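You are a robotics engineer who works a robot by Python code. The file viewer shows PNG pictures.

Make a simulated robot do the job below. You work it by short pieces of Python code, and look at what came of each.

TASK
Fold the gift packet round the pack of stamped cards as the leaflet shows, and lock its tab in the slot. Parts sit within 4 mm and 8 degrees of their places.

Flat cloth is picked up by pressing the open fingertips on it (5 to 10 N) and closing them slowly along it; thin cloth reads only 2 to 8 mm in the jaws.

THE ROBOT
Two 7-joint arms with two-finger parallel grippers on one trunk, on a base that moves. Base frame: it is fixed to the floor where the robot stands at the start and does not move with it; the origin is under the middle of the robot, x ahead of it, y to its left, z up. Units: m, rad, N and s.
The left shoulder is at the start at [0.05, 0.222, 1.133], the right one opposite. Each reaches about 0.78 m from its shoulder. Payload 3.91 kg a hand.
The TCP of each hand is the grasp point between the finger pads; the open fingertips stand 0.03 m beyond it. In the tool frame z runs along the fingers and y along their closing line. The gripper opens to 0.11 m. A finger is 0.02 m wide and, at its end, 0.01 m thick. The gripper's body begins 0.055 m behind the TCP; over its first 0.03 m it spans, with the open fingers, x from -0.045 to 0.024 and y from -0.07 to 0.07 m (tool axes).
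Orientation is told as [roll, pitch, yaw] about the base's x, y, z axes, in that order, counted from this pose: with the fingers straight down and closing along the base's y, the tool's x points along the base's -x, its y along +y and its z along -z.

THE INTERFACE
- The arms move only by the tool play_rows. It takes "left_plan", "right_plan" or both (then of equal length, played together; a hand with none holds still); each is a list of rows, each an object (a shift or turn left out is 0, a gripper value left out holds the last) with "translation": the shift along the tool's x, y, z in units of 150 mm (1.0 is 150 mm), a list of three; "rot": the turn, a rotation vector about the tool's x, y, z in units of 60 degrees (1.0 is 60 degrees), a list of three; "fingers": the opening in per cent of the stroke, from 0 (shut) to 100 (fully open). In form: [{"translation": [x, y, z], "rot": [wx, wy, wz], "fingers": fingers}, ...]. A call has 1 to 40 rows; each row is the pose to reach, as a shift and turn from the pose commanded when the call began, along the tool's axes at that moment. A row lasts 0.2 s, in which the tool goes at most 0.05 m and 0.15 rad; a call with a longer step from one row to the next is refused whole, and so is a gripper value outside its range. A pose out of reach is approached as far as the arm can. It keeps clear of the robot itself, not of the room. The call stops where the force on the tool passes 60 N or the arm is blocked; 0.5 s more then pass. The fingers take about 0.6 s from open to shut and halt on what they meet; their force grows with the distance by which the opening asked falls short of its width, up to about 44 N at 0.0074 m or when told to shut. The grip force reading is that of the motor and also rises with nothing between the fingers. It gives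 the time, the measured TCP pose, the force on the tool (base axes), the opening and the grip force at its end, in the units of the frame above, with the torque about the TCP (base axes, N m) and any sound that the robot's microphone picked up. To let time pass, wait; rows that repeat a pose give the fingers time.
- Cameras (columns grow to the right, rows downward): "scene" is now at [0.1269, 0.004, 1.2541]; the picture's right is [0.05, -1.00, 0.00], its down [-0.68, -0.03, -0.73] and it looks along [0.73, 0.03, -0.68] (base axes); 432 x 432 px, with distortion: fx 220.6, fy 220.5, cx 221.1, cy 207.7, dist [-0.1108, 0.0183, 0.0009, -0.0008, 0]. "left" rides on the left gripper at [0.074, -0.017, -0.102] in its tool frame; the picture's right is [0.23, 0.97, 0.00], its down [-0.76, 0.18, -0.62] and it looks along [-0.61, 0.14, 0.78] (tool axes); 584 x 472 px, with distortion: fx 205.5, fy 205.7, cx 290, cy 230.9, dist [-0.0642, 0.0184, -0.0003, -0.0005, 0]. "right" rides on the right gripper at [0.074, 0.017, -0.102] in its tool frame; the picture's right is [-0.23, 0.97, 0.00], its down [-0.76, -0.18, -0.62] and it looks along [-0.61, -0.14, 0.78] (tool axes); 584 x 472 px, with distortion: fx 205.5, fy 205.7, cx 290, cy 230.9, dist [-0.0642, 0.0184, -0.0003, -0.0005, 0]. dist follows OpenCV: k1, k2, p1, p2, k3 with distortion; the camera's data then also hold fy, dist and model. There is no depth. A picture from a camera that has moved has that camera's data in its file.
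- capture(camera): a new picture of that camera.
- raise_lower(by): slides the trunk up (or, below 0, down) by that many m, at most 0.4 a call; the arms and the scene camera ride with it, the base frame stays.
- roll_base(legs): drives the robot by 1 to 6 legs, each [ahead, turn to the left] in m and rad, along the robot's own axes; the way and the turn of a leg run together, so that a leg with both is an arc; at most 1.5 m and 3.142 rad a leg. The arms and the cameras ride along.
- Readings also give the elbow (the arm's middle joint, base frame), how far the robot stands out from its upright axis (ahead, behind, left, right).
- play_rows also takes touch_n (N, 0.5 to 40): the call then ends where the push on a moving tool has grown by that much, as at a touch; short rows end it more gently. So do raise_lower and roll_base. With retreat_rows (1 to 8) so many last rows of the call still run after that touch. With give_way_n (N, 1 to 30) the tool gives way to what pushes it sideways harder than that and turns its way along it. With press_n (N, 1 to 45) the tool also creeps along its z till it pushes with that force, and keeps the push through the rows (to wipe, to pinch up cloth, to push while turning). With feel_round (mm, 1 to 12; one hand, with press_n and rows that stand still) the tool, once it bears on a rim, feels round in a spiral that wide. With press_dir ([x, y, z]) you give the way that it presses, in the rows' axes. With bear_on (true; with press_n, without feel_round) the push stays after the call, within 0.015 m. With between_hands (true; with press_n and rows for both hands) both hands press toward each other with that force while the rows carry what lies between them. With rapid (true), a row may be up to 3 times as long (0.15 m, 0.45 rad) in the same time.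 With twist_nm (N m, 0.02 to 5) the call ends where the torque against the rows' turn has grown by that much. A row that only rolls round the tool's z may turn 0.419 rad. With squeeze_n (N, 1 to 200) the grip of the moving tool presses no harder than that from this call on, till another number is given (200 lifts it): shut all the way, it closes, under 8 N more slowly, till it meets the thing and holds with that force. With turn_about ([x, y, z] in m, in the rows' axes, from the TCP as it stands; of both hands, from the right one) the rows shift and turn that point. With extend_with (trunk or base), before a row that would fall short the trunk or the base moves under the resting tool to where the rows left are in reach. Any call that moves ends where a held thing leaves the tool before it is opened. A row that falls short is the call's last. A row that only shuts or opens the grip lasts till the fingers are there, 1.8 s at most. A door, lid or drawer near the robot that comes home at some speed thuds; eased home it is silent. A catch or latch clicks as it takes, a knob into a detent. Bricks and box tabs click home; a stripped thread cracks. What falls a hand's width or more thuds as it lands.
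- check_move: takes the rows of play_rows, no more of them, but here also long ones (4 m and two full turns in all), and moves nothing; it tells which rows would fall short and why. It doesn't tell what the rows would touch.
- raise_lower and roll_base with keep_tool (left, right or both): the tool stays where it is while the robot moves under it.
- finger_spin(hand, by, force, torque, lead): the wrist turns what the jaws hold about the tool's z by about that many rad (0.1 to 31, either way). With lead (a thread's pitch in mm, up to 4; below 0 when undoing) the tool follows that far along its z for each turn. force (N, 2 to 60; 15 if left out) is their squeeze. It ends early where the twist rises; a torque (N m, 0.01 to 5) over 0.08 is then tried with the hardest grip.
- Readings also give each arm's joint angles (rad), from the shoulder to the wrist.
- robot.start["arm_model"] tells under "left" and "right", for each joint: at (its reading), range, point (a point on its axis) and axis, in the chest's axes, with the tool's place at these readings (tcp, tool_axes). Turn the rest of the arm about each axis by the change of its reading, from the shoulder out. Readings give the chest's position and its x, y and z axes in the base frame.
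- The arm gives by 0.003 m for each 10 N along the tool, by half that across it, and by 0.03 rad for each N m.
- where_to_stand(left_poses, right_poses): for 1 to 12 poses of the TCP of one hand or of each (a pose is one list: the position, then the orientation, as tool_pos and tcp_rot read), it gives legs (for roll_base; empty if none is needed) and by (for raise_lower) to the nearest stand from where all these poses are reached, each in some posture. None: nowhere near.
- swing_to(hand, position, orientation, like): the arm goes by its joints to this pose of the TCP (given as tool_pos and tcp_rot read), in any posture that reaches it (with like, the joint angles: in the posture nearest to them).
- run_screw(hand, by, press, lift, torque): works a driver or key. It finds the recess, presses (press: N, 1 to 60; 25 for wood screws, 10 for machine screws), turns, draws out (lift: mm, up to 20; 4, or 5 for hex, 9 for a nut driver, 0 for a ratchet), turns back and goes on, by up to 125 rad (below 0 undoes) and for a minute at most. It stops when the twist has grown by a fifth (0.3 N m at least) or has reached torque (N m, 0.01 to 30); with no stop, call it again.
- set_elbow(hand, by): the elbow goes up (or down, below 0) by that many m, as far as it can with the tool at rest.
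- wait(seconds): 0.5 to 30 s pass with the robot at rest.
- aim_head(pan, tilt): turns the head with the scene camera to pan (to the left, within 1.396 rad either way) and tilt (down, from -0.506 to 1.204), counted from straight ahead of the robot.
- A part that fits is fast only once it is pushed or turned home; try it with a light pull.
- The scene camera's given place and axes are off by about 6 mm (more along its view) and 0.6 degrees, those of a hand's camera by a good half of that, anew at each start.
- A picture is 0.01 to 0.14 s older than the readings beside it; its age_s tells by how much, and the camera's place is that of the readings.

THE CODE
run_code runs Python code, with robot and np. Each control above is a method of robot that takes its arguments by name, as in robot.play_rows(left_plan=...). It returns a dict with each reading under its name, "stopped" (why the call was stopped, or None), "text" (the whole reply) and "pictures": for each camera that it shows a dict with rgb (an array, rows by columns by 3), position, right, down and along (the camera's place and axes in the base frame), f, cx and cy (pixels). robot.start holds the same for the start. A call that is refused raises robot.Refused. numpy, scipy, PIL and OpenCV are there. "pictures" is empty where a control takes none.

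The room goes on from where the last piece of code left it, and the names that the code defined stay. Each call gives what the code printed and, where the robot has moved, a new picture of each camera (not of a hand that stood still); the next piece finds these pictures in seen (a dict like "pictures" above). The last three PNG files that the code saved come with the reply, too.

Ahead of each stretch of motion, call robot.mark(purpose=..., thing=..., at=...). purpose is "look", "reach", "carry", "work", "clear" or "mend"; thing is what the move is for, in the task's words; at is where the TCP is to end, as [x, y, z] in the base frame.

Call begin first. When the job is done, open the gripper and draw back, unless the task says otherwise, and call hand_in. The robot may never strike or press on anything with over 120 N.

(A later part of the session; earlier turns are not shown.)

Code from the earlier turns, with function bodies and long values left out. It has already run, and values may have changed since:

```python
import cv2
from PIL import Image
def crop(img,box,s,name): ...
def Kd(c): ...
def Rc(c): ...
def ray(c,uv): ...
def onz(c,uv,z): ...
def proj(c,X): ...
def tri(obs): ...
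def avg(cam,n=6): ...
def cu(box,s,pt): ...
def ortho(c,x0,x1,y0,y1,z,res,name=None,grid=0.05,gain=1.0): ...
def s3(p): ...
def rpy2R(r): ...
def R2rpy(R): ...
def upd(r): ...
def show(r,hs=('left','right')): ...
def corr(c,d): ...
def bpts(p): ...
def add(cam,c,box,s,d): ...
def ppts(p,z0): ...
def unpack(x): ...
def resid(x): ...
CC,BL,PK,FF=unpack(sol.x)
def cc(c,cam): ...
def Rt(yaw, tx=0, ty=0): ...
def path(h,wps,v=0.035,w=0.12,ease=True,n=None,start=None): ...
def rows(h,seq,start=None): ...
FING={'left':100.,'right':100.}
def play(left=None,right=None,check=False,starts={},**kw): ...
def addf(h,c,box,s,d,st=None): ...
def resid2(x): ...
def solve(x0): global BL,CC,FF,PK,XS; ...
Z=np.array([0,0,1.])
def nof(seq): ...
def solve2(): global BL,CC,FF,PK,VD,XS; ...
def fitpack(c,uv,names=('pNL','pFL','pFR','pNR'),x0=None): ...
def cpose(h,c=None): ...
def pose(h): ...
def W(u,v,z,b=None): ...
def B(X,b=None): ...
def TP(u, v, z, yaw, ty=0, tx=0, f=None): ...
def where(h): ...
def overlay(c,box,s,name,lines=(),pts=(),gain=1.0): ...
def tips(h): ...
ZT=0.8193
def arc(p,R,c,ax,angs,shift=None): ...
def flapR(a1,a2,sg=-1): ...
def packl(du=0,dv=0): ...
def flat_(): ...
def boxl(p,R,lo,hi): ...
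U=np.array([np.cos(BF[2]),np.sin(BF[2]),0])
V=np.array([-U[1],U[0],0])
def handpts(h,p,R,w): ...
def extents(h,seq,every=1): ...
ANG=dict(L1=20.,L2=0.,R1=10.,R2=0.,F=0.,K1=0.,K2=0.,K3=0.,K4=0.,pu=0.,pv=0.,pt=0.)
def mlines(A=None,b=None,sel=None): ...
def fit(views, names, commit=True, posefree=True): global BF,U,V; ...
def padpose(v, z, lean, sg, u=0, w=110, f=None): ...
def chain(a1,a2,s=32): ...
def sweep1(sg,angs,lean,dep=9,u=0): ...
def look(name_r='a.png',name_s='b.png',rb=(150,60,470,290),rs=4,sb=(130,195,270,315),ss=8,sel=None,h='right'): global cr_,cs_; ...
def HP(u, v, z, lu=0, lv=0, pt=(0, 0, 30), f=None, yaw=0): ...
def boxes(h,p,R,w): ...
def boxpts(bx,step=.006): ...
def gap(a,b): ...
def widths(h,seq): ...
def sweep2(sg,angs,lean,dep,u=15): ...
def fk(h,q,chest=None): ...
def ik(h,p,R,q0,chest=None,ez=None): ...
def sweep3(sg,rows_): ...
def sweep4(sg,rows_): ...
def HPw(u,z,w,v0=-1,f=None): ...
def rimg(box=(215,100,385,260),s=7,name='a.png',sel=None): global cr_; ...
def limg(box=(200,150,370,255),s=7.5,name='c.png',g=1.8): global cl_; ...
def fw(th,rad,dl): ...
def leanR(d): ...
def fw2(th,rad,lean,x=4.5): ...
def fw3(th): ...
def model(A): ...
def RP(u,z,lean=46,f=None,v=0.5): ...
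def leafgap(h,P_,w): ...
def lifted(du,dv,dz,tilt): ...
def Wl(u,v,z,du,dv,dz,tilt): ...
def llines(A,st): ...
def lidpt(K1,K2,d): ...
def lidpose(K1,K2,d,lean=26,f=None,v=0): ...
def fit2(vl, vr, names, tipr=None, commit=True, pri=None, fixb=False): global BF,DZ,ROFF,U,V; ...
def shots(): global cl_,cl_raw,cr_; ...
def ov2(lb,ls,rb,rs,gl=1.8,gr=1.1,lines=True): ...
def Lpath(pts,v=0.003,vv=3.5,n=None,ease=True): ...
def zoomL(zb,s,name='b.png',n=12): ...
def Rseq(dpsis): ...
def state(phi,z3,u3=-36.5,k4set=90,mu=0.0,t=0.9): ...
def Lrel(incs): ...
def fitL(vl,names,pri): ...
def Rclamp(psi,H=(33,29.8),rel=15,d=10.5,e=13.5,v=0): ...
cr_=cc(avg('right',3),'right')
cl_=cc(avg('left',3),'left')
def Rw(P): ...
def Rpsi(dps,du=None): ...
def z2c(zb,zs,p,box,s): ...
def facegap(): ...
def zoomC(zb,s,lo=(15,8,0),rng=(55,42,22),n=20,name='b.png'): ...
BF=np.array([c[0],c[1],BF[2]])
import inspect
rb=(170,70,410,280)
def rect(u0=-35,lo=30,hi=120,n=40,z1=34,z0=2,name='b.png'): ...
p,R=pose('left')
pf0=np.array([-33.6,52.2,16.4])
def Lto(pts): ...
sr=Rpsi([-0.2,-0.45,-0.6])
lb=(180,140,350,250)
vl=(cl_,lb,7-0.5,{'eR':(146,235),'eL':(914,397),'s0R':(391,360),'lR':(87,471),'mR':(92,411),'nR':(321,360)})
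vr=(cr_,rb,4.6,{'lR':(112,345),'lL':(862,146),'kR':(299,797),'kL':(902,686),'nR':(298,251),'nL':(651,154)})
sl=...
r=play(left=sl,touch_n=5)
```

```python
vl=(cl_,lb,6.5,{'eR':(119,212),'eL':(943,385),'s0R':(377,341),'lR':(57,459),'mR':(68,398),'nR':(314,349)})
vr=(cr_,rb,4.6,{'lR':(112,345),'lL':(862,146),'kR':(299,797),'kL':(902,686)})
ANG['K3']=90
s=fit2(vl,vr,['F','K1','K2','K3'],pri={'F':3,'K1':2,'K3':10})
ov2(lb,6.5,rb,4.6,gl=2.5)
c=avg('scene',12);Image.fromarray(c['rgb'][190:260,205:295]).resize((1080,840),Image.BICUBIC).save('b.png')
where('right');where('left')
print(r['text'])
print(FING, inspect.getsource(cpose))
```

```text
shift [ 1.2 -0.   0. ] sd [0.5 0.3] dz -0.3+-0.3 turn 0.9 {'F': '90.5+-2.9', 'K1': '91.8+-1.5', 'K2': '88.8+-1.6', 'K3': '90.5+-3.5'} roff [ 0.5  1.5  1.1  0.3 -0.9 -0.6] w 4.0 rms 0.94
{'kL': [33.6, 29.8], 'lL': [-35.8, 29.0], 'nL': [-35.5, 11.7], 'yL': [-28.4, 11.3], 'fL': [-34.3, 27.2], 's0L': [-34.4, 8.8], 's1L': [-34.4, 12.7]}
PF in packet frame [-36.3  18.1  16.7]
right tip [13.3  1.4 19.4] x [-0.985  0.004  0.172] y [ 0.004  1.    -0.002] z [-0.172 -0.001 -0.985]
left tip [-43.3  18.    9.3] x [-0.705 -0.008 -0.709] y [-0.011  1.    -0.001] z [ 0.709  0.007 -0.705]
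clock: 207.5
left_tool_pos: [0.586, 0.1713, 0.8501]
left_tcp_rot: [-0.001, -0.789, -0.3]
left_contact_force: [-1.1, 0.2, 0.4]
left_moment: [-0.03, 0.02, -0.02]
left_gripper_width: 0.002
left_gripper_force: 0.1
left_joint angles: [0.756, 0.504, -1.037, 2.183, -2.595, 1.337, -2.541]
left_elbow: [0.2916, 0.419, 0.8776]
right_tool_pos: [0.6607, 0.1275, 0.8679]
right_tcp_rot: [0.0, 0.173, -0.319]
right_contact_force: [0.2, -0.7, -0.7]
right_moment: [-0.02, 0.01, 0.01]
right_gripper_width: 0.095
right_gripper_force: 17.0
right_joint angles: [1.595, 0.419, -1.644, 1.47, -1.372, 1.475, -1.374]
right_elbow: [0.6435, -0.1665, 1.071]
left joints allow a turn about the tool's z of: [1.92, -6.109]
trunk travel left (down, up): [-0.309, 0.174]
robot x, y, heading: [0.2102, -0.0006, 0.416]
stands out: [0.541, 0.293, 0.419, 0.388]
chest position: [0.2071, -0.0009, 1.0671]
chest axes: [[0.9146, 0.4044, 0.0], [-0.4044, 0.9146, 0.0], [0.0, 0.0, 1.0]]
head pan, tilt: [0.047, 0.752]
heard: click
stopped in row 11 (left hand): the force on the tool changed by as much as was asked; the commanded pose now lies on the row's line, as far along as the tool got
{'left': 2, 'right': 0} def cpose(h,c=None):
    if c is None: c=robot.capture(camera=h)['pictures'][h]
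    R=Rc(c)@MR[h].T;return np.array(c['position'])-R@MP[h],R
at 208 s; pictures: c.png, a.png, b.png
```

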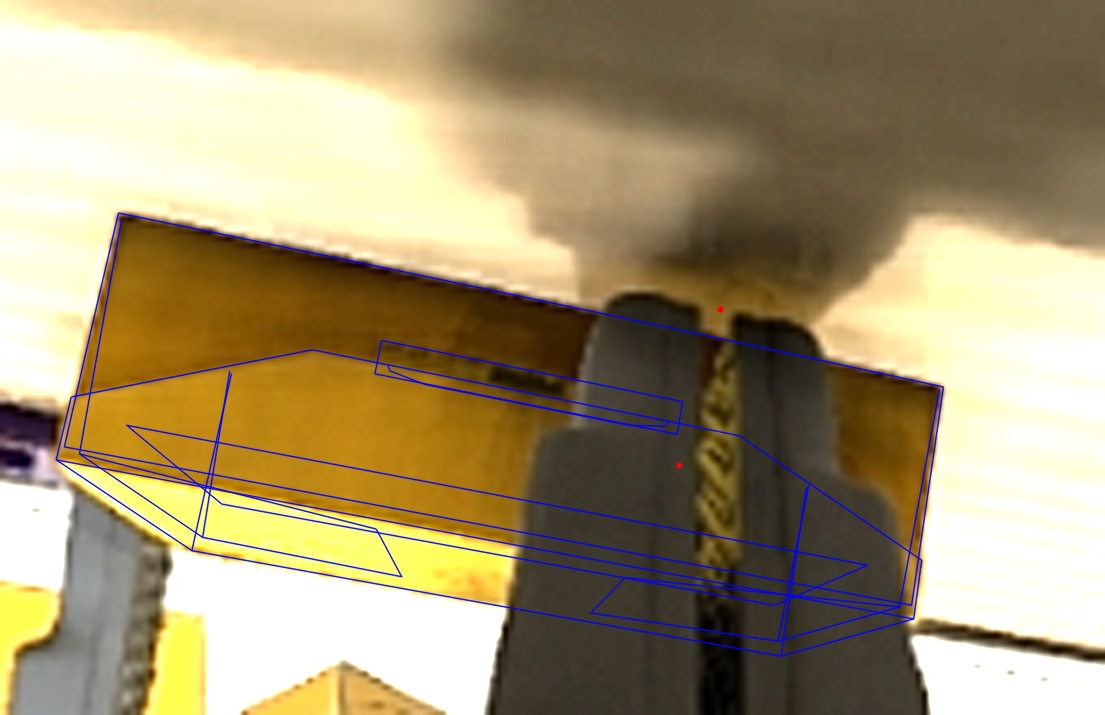

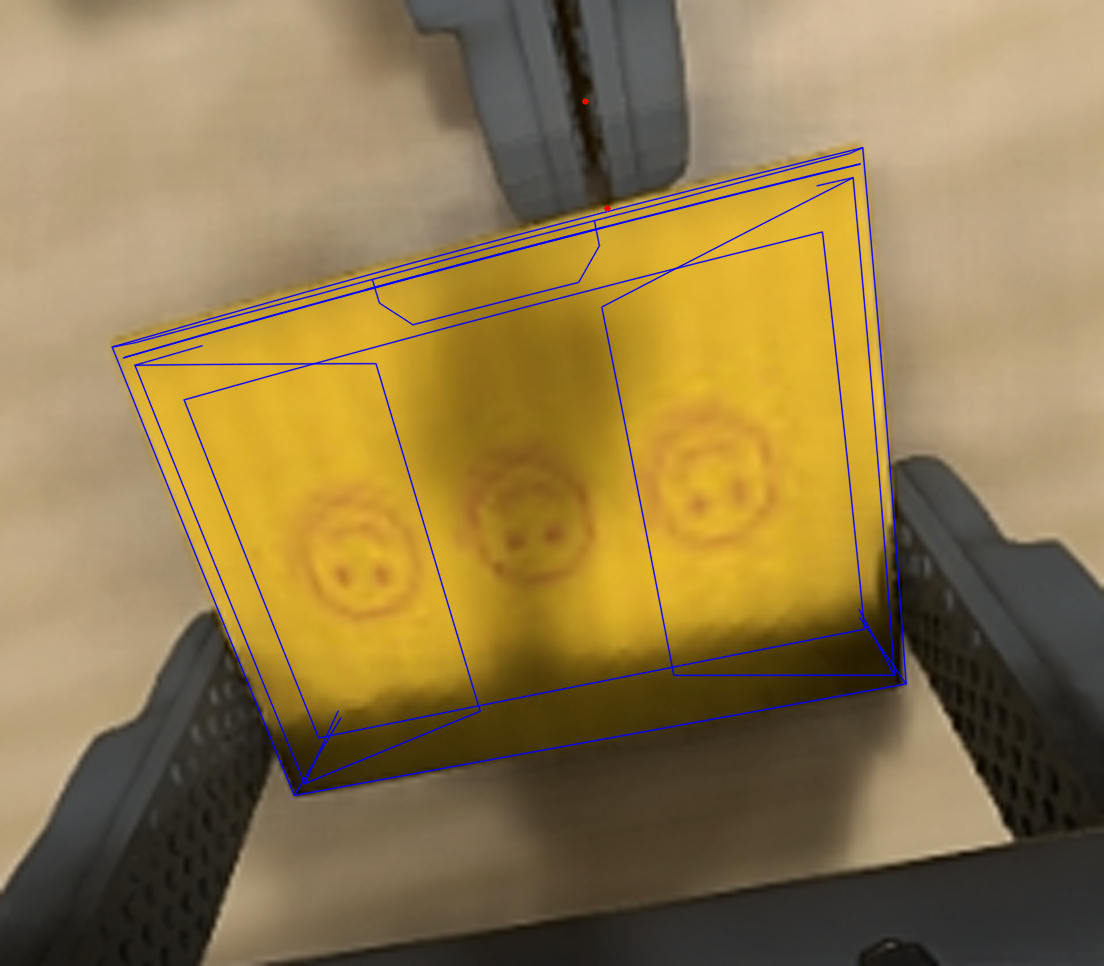

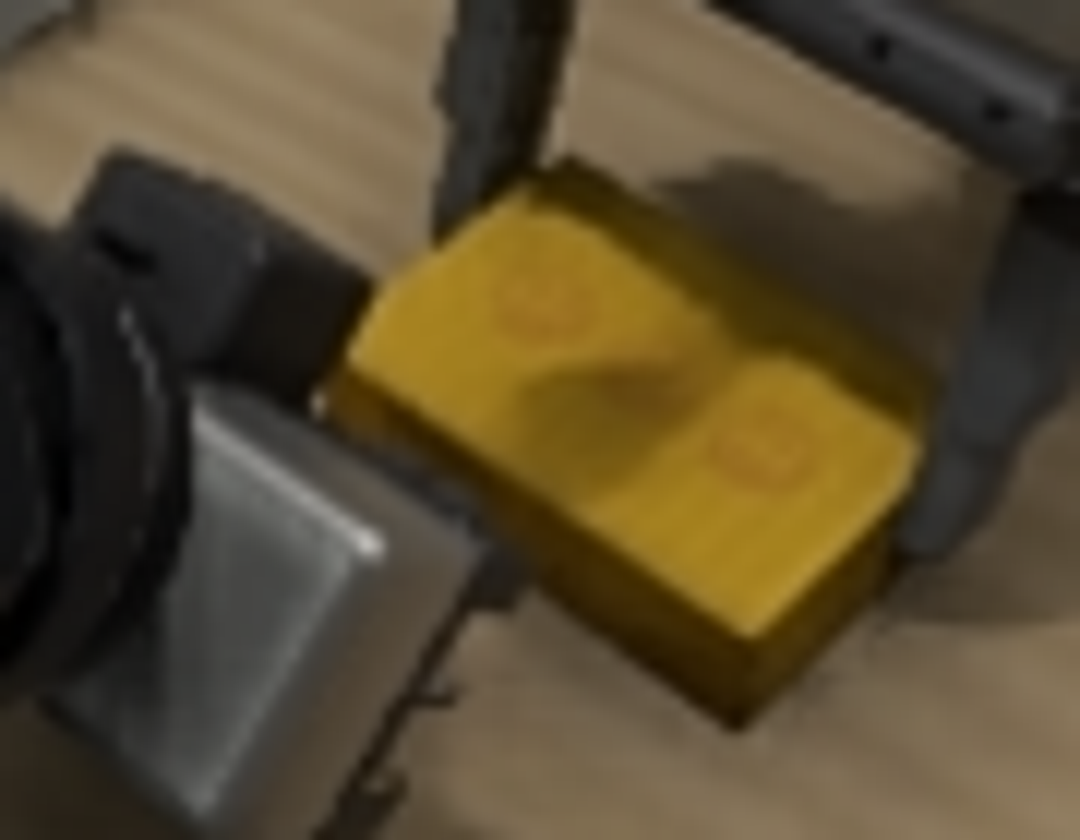

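```python
p,R=pose('right')
robot.mark(purpose='clear',thing='lid of the gift packet',at=[float(a) for a in p])
r=upd(robot.play_rows(right_plan=[{'fingers':0}]*1,squeeze_n=7));show(r,['right'])
r=upd(robot.play_rows(right_plan=[{'fingers':0}]*1,squeeze_n=2));show(r,['right'])
r=upd(robot.play_rows(right_plan=[{'fingers':f} for f in (88.5,92,96,100)]));FING['right']=100;show(r)
shots();ov2(lb,6.5,rb,4.6,lines=False,gl=2.5)
c=avg('scene',12);Image.fromarray(c['rgb'][190:260,205:295]).resize((1080,840),Image.BICUBIC).save('b.png')
```

```text
t 208.0 stopped: None
right [0.6607, 0.1275, 0.8679] [0.0, 0.174, -0.319] F [-0.3, 0.4, -0.2] M [0.0, 0.01, 0.0] w 0.0951 g 10.0 el [0.6435, -0.1665, 1.071] q [1.593, 0.419, -1.644, 1.47, -1.372, 1.475, -1.374]
  > right joints allow a turn about the tool's z of: [4.712, -1.571]
t 208.3 stopped: None
right [0.6607, 0.1275, 0.8679] [0.0, 0.174, -0.319] F [1.0, 0.3, 0.5] M [-0.01, 0.02, 0.01] w 0.0955 g 5.1 el [0.6435, -0.1665, 1.071] q [1.593, 0.419, -1.644, 1.47, -1.372, 1.475, -1.374]
  > right joints allow a turn about the tool's z of: [4.712, -1.571]
t 209.7 stopped: None
left [0.586, 0.1712, 0.85] [-0.001, -0.789, -0.3] F [-0.5, 0.2, -0.4] M [-0.01, 0.01, -0.01] w 0.002 g 0.1 el [0.2884, 0.4196, 0.8784] q [0.754, 0.504, -1.037, 2.183, -2.595, 1.335, -2.541]
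right [0.6606, 0.1275, 0.8679] [0.0, 0.174, -0.319] F [0.3, 0.5, 0.5] M [0.0, 0.03, -0.01] w 0.1098 g 0.1 el [0.6435, -0.1665, 1.071] q [1.593, 0.419, -1.644, 1.47, -1.372, 1.475, -1.374]
  > right joints allow a turn about the tool's z of: [4.712, -1.571]
at 210 s; pictures: scene, right, c.png, a.png, b.png
```

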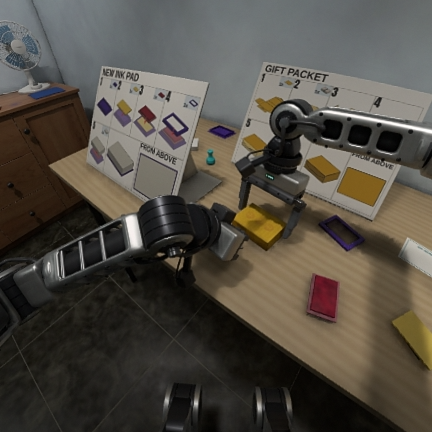

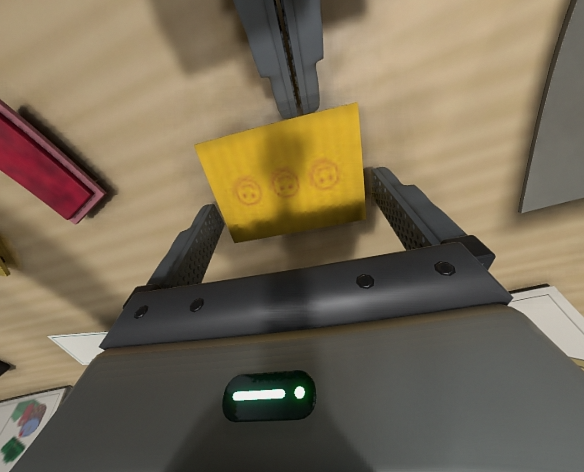

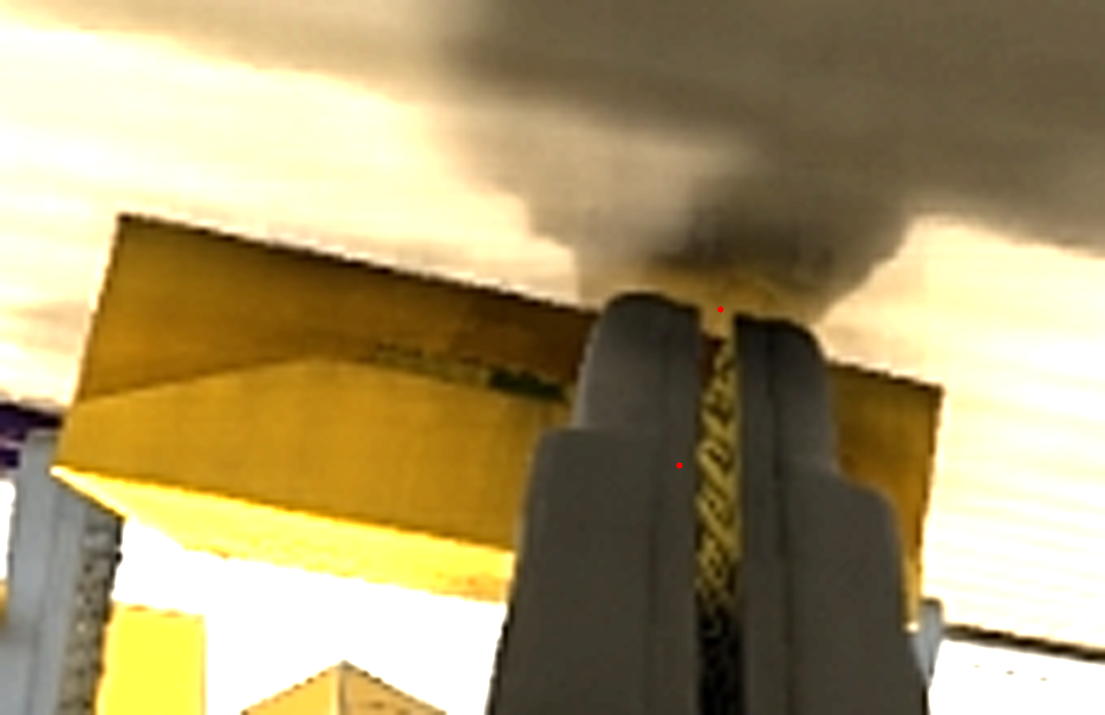

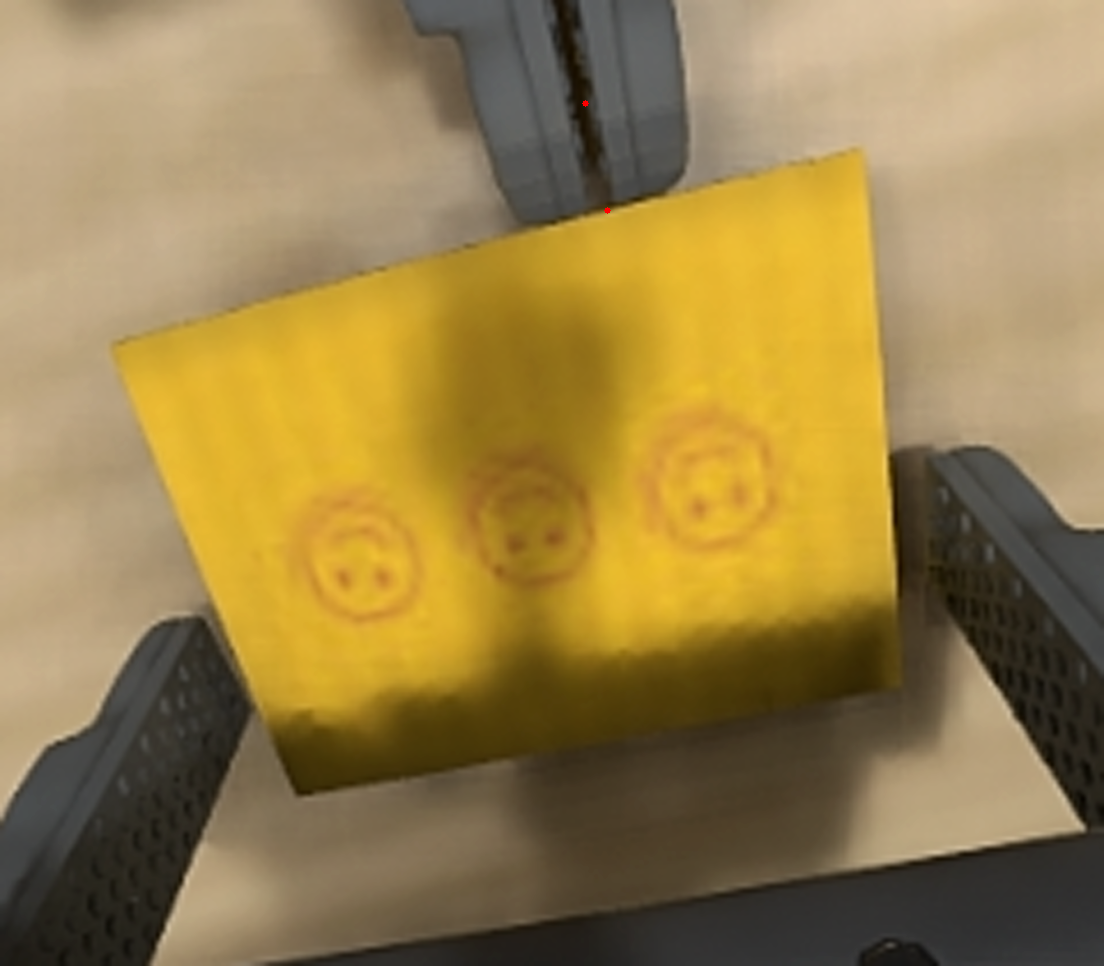

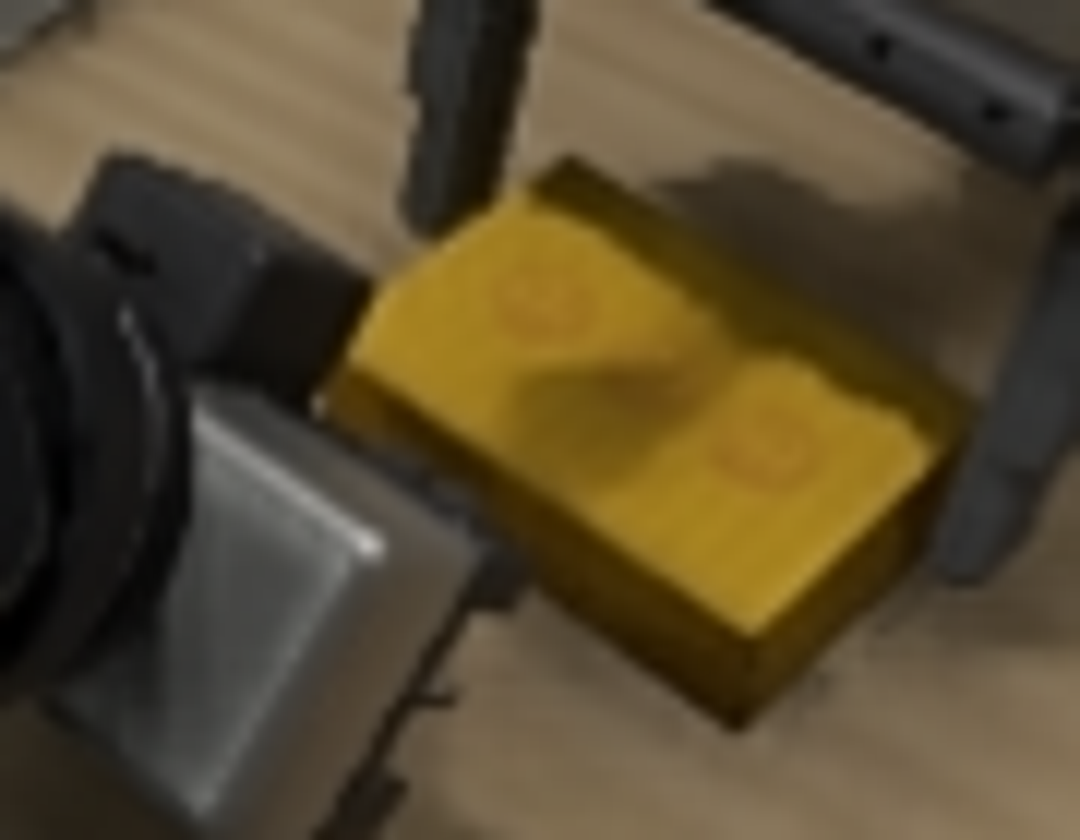

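```python
sl=Lrel([(-0.5,0),(-1.3,0),(-2.5,0.1),(-4.5,0.4),(-8,1.2),(-13,3),(-19,5.5),(-24,8),(-26,9)])
robot.mark(purpose='clear',thing='flap of the gift packet',at=[float(a) for a in sl[-1][0]])
r=play(left=sl)
r=upd(robot.wait(seconds=3));show(r,[])
shots();ov2((180,150,350,260),6.5,rb,4.6,lines=False,gl=2.0)
c=avg('scene',12);Image.fromarray(c['rgb'][190:260,205:295]).resize((1080,840),Image.BICUBIC).save('b.png')
```

```text
t 211.8 stopped: None
left [0.5633, 0.1782, 0.8578] [0.0, -0.789, -0.3] F [0.2, -0.8, 0.4] M [-0.01, 0.0, -0.03] w 0.002 g 0.0 el [0.2713, 0.431, 0.8808] q [0.738, 0.572, -1.019, 2.285, -2.578, 1.361, -2.517]
  > left joints allow a turn about the tool's z of: [1.92, -6.109]
t 214.8 stopped: None
at 215 s; pictures: scene, left, c.png, a.png, b.png
```

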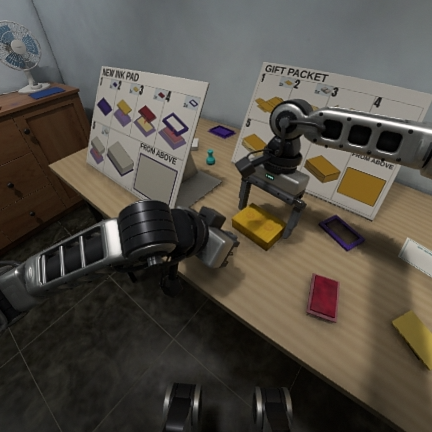

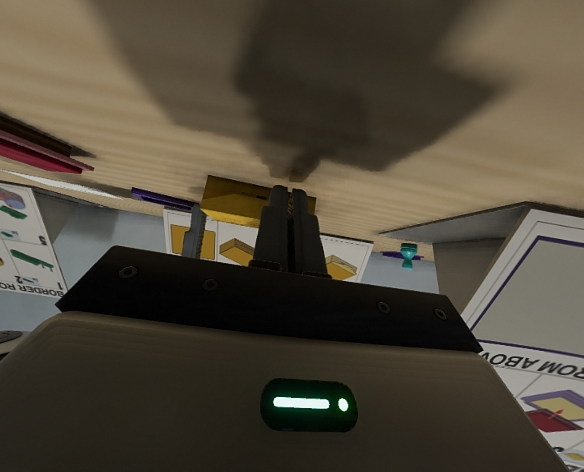

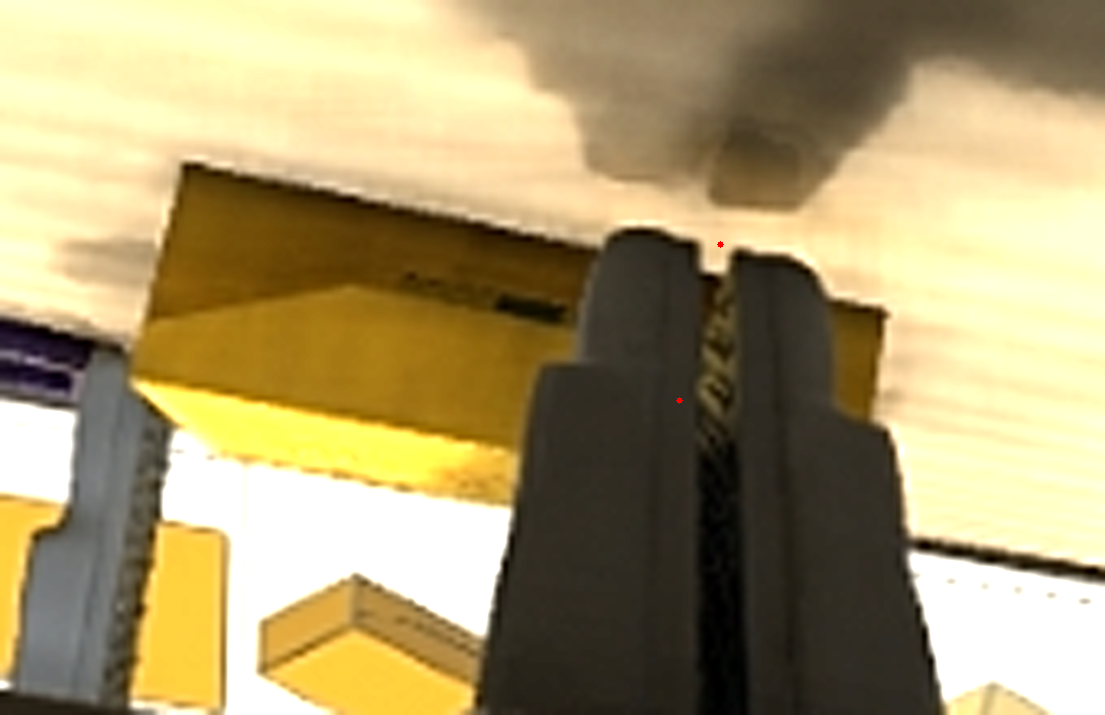

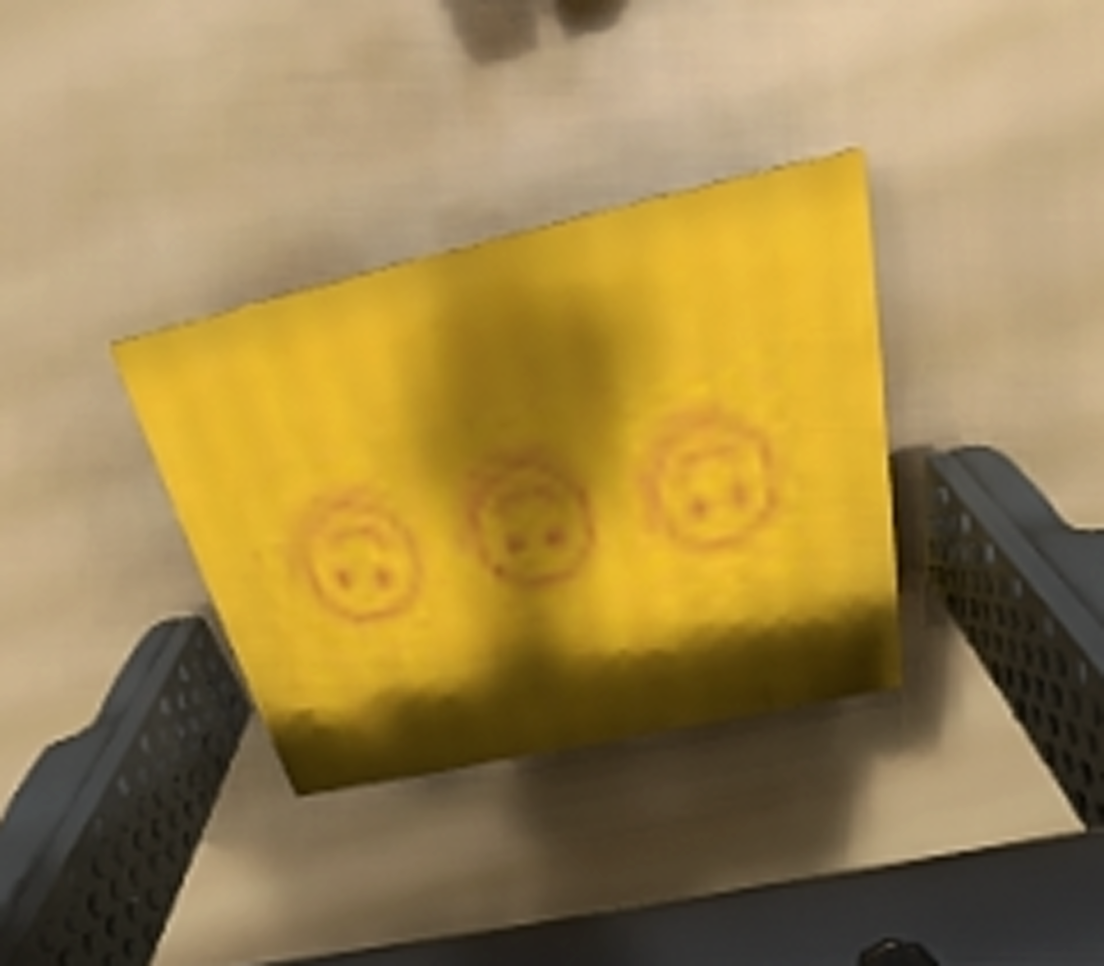

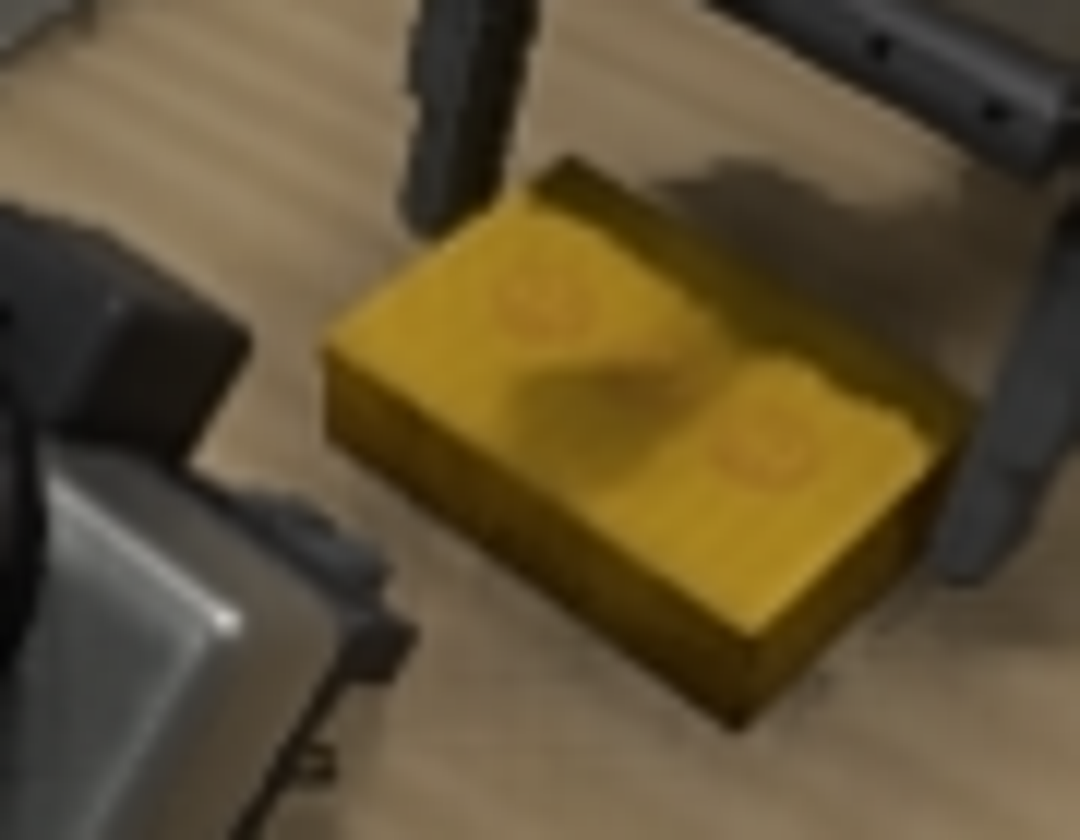

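```python
pl,Rl=pose('left');pr,Rr=pose('right')
sl=path('left',[(pl+(-30*U+35*Z)/1e3,None,40),(pl+(-75*U+95*Z-0*V)/1e3,None,100)],n=9)
sr=nof(path('right',[(pr+(25*Z)/1e3,),(pr+(-8*U-15*V+120*Z)/1e3,)],n=9))
play(left=sl,right=sr,check=True)
print([gap((a[0],a[1],a[2]*.0011),(b[0],b[1],.11))[0] for a,b in zip(sl,sr)])
extents('left',sl,4);extents('right',sr,2)
```

```text
left hand would fall short: row 7, 8, 9 (row 7: joint 4 at its end (1 is at the shoulder); short by 0.018 m and 0.0 rad; the last pose is in reach with the trunk moved by -0.1 m; with extend_with the robot looks for a place from which the rows are in reach)
[61, 69, 80, 90, 99, 108, 116, 122, 124]
0 fing u-140..-65 v-3..41 z14 | body u-187..-100 v-54..91 z63 | cam u-245..-213 v-18..13 z48 | wrist u-278..-139 v-37..73 z87
4 fing u-181..-105 v-31..69 z63 | body u-228..-140 v-54..91 z111 | cam u-285..-253 v-18..13 z97 | wrist u-318..-179 v-37..73 z135
8 fing u-212..-136 v-54..92 z105 | body u-259..-171 v-54..91 z154 | cam u-316..-284 v-18..13 z139 | wrist u-349..-210 v-37..73 z177
0 fing u3..38 v-72..75 z23 | body u2..81 v-71..74 z101 | cam u-61..-23 v3..34 z160 | wrist u-9..105 v-53..57 z155
2 fing u3..38 v-72..74 z53 | body u2..81 v-71..73 z130 | cam u-61..-23 v2..34 z190 | wrist u-9..105 v-54..56 z184
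4 fing u1..36 v-75..71 z86 | body u0..79 v-74..70 z164 | cam u-63..-25 v-1..30 z223 | wrist u-11..104 v-57..53 z218
6 fing u-2..33 v-82..64 z119 | body u-3..76 v-81..63 z197 | cam u-66..-28 v-8..24 z256 | wrist u-14..100 v-64..46 z251
8 fing u-5..30 v-87..60 z138 | body u-6..73 v-86..59 z215 | cam u-69..-31 v-12..19 z274 | wrist u-17..97 v-68..42 z269
at 215 s; pictures: scene
```

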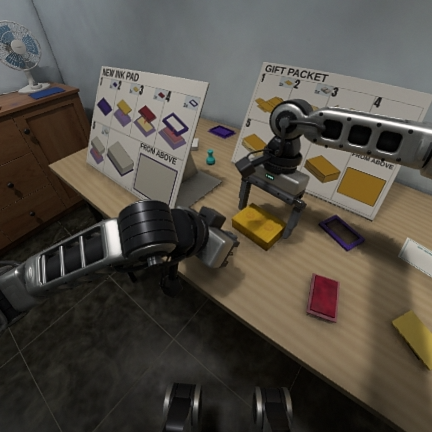

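```python
ok=None
for du,dv,dz in [(-55,0,80),(-50,-15,80),(-45,-15,75),(-40,-20,70)]:
    sl=path('left',[(pl+(du*.45*U+dv*.3*V+dz*.38*Z)/1e3,None,40),(pl+(du*U+dv*V+dz*Z)/1e3,None,100)],n=9)
    t=play(left=sl,right=sr,check=True)['text']
    if 'short' not in t or 'no row' in t.lower(): ok=(du,dv,dz);break
print(ok,[gap((a[0],a[1],a[2]*.0011),(b[0],b[1],.11))[0] for a,b in zip(sl,sr)],[leafgap('right',b,.11) for b in sr])
if ok:
    robot.mark(purpose='clear',thing='gift packet',at=[float(a) for a in sr[-1][0]])
    r=play(left=sl,right=sr)
    r=upd(robot.wait(seconds=4));show(r,[])
    shots()
    c=avg('scene',12);Image.fromarray(c['rgb'][190:260,205:295]).resize((1080,840),Image.BICUBIC).save('b.png')
```

```text
every row is in reach
(-55, 0, 80) [61, 70, 80, 89, 98, 105, 112, 117, 119] [133, 140, 148, 157, 167, 177, 187, 195, 199]
t 217.2 stopped: None
left [0.5123, 0.1946, 0.9392] [0.004, -0.79, -0.303] F [-0.2, 0.5, -0.5] M [-0.01, 0.02, -0.01] w 0.1098 g 0.0 el [0.2785, 0.4537, 0.9181] q [0.881, 0.639, -0.843, 2.51, -2.307, 1.595, -2.421]
right [0.6467, 0.1161, 0.9863] [0.0, 0.174, -0.319] F [-0.3, -0.1, -0.5] M [-0.02, -0.01, 0.02] w 0.1098 g 0.1 el [0.6348, -0.1739, 1.126] q [1.784, 0.443, -1.517, 1.496, -1.216, 1.686, -1.312]
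  > left joints allow a turn about the tool's z of: [0.0, 0.0]
  > right joints allow a turn about the tool's z of: [4.712, -1.745]
t 221.2 stopped: None
at 221 s; pictures: scene, right, left, b.png
```

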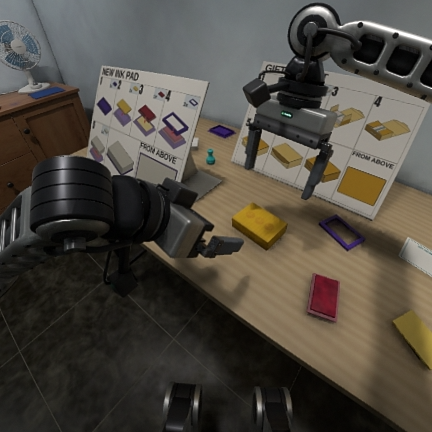

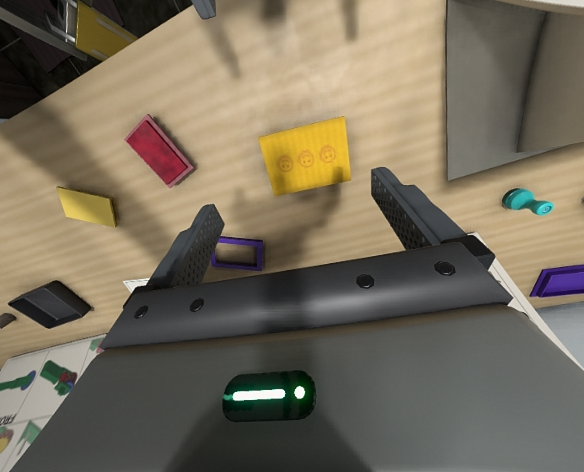

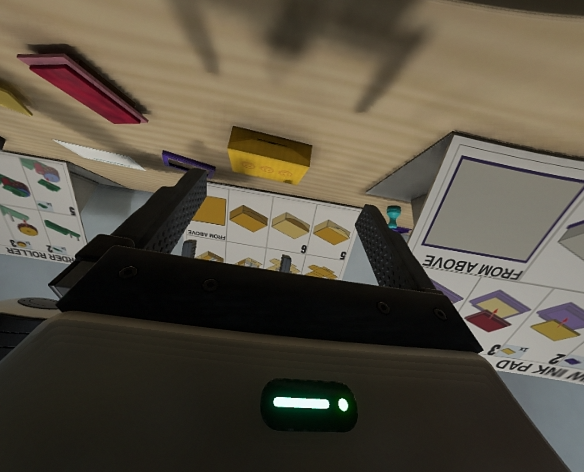

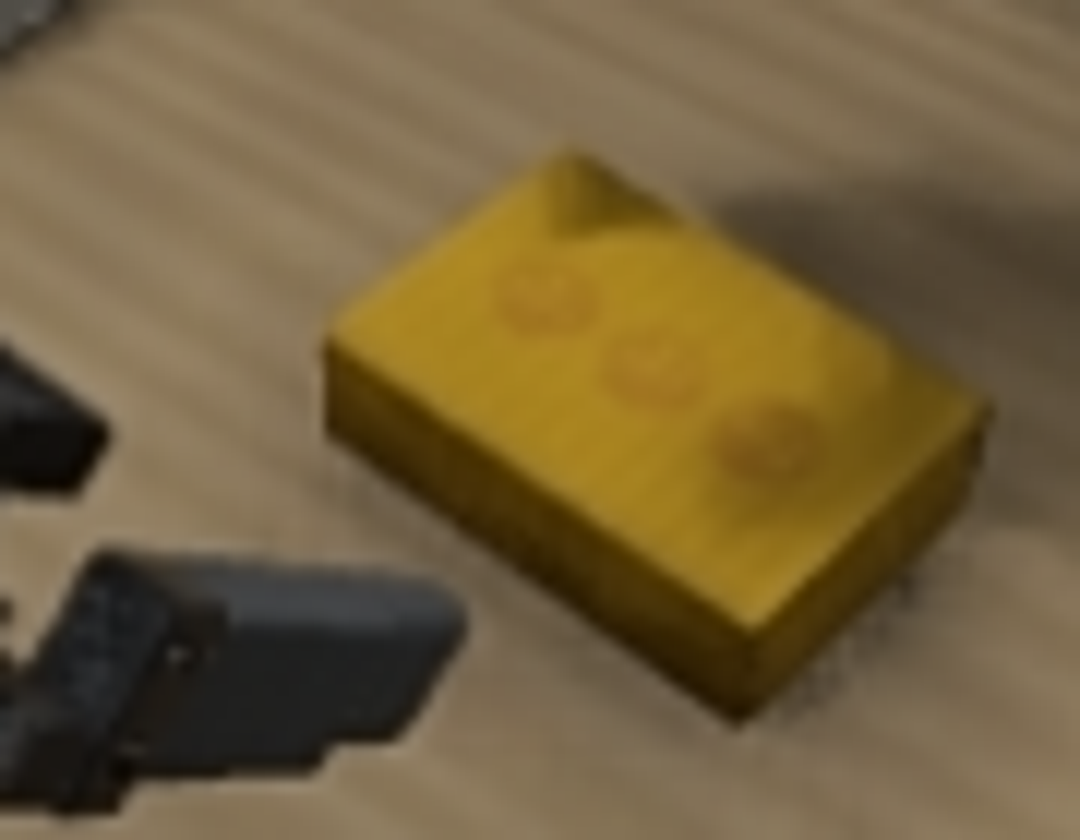

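```python
c=avg('left',16);im=c['rgb'][115:245,195:365].astype(float);im=255*np.clip(im/190,0,1)**0.7
Image.fromarray(cv2.resize(im.astype(np.uint8),None,fx=6.5,fy=6.5,interpolation=cv2.INTER_CUBIC)).rotate(180).save('c.png')
s0=robot.start['pictures']['scene'];s1=cc(avg('scene',8),'scene') if 'scene' in CC else avg('scene',8)
# warp the start picture onto the table plane and do the same for the present one
xs=np.arange(1.0,0.3,-0.001);ys=np.arange(0.55,-0.35,-0.001);YY,XX=np.meshgrid(ys,xs)
P=np.stack([XX,YY,np.full_like(XX,ZT)],-1).reshape(-1,3)
out=[]
for c in (cc(dict(s0),'scene') if 'scene' in CC else s0,s1):
    px=proj(c,P).reshape(*XX.shape,2).astype(np.float32);o=cv2.remap(c['rgb'],px[...,0],px[...,1],cv2.INTER_CUBIC).copy()
    q=[W(u,v,0) for u,v in((-34.5,-48),(-34.5,48),(34.5,48),(34.5,-48))]
    cv2.polylines(o,[np.array([[(0.55-a[1])*1e3,(1.0-a[0])*1e3] for a in q]).round().astype(np.int32)],True,(0,0,255),1)
    out.append(o)
Image.fromarray(out[0]).save('a.png');Image.fromarray(out[1]).save('b.png')
print(BF,ZT)
```

```text
[ 0.6418  0.1341 -0.3122] 0.8193
at 221 s; pictures: c.png, a.png, b.png
```

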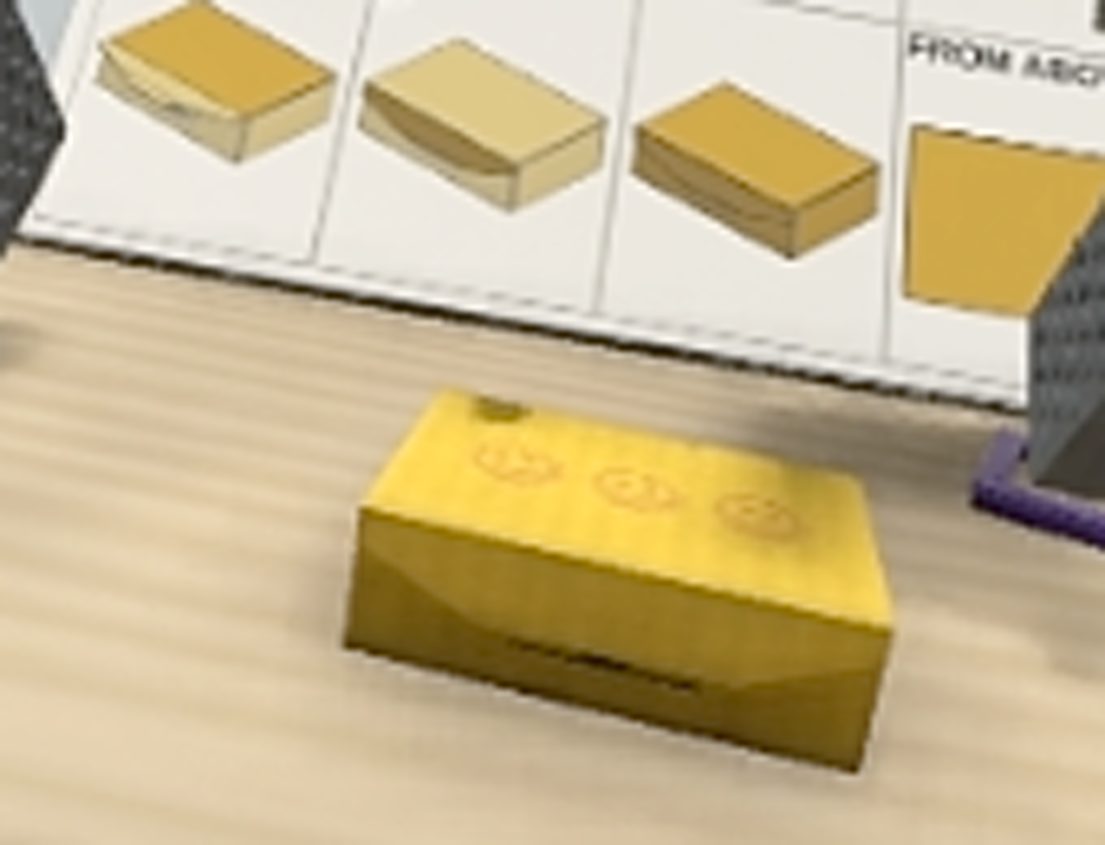

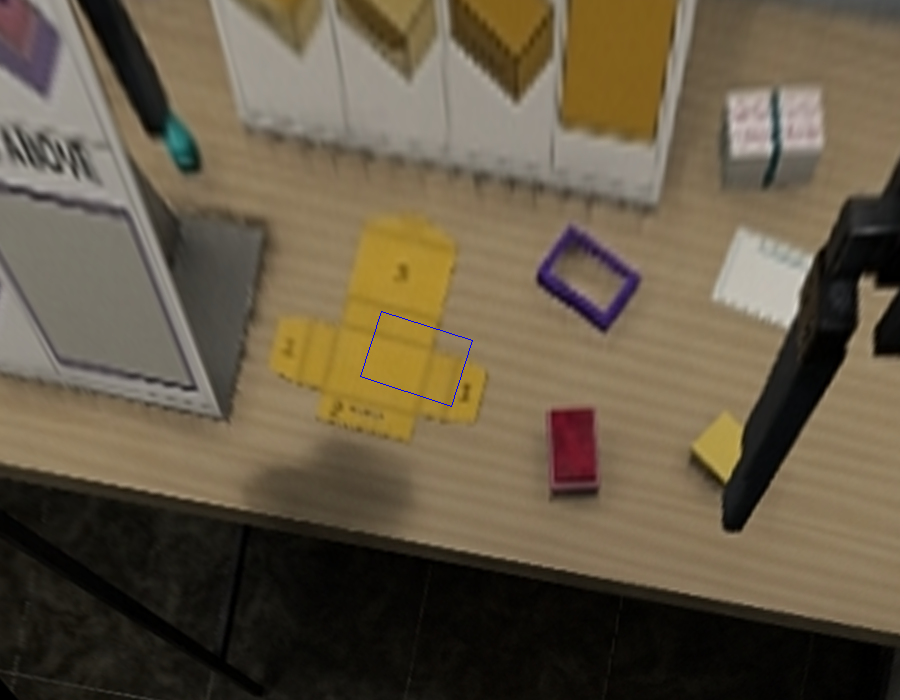

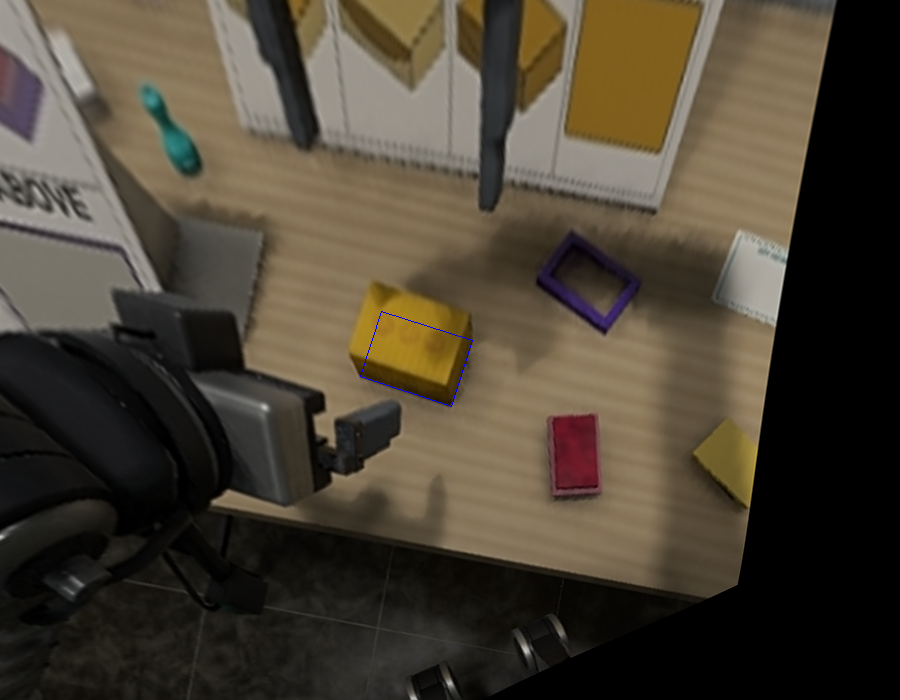

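Request:
hand_in()

```text
Handed in.
```

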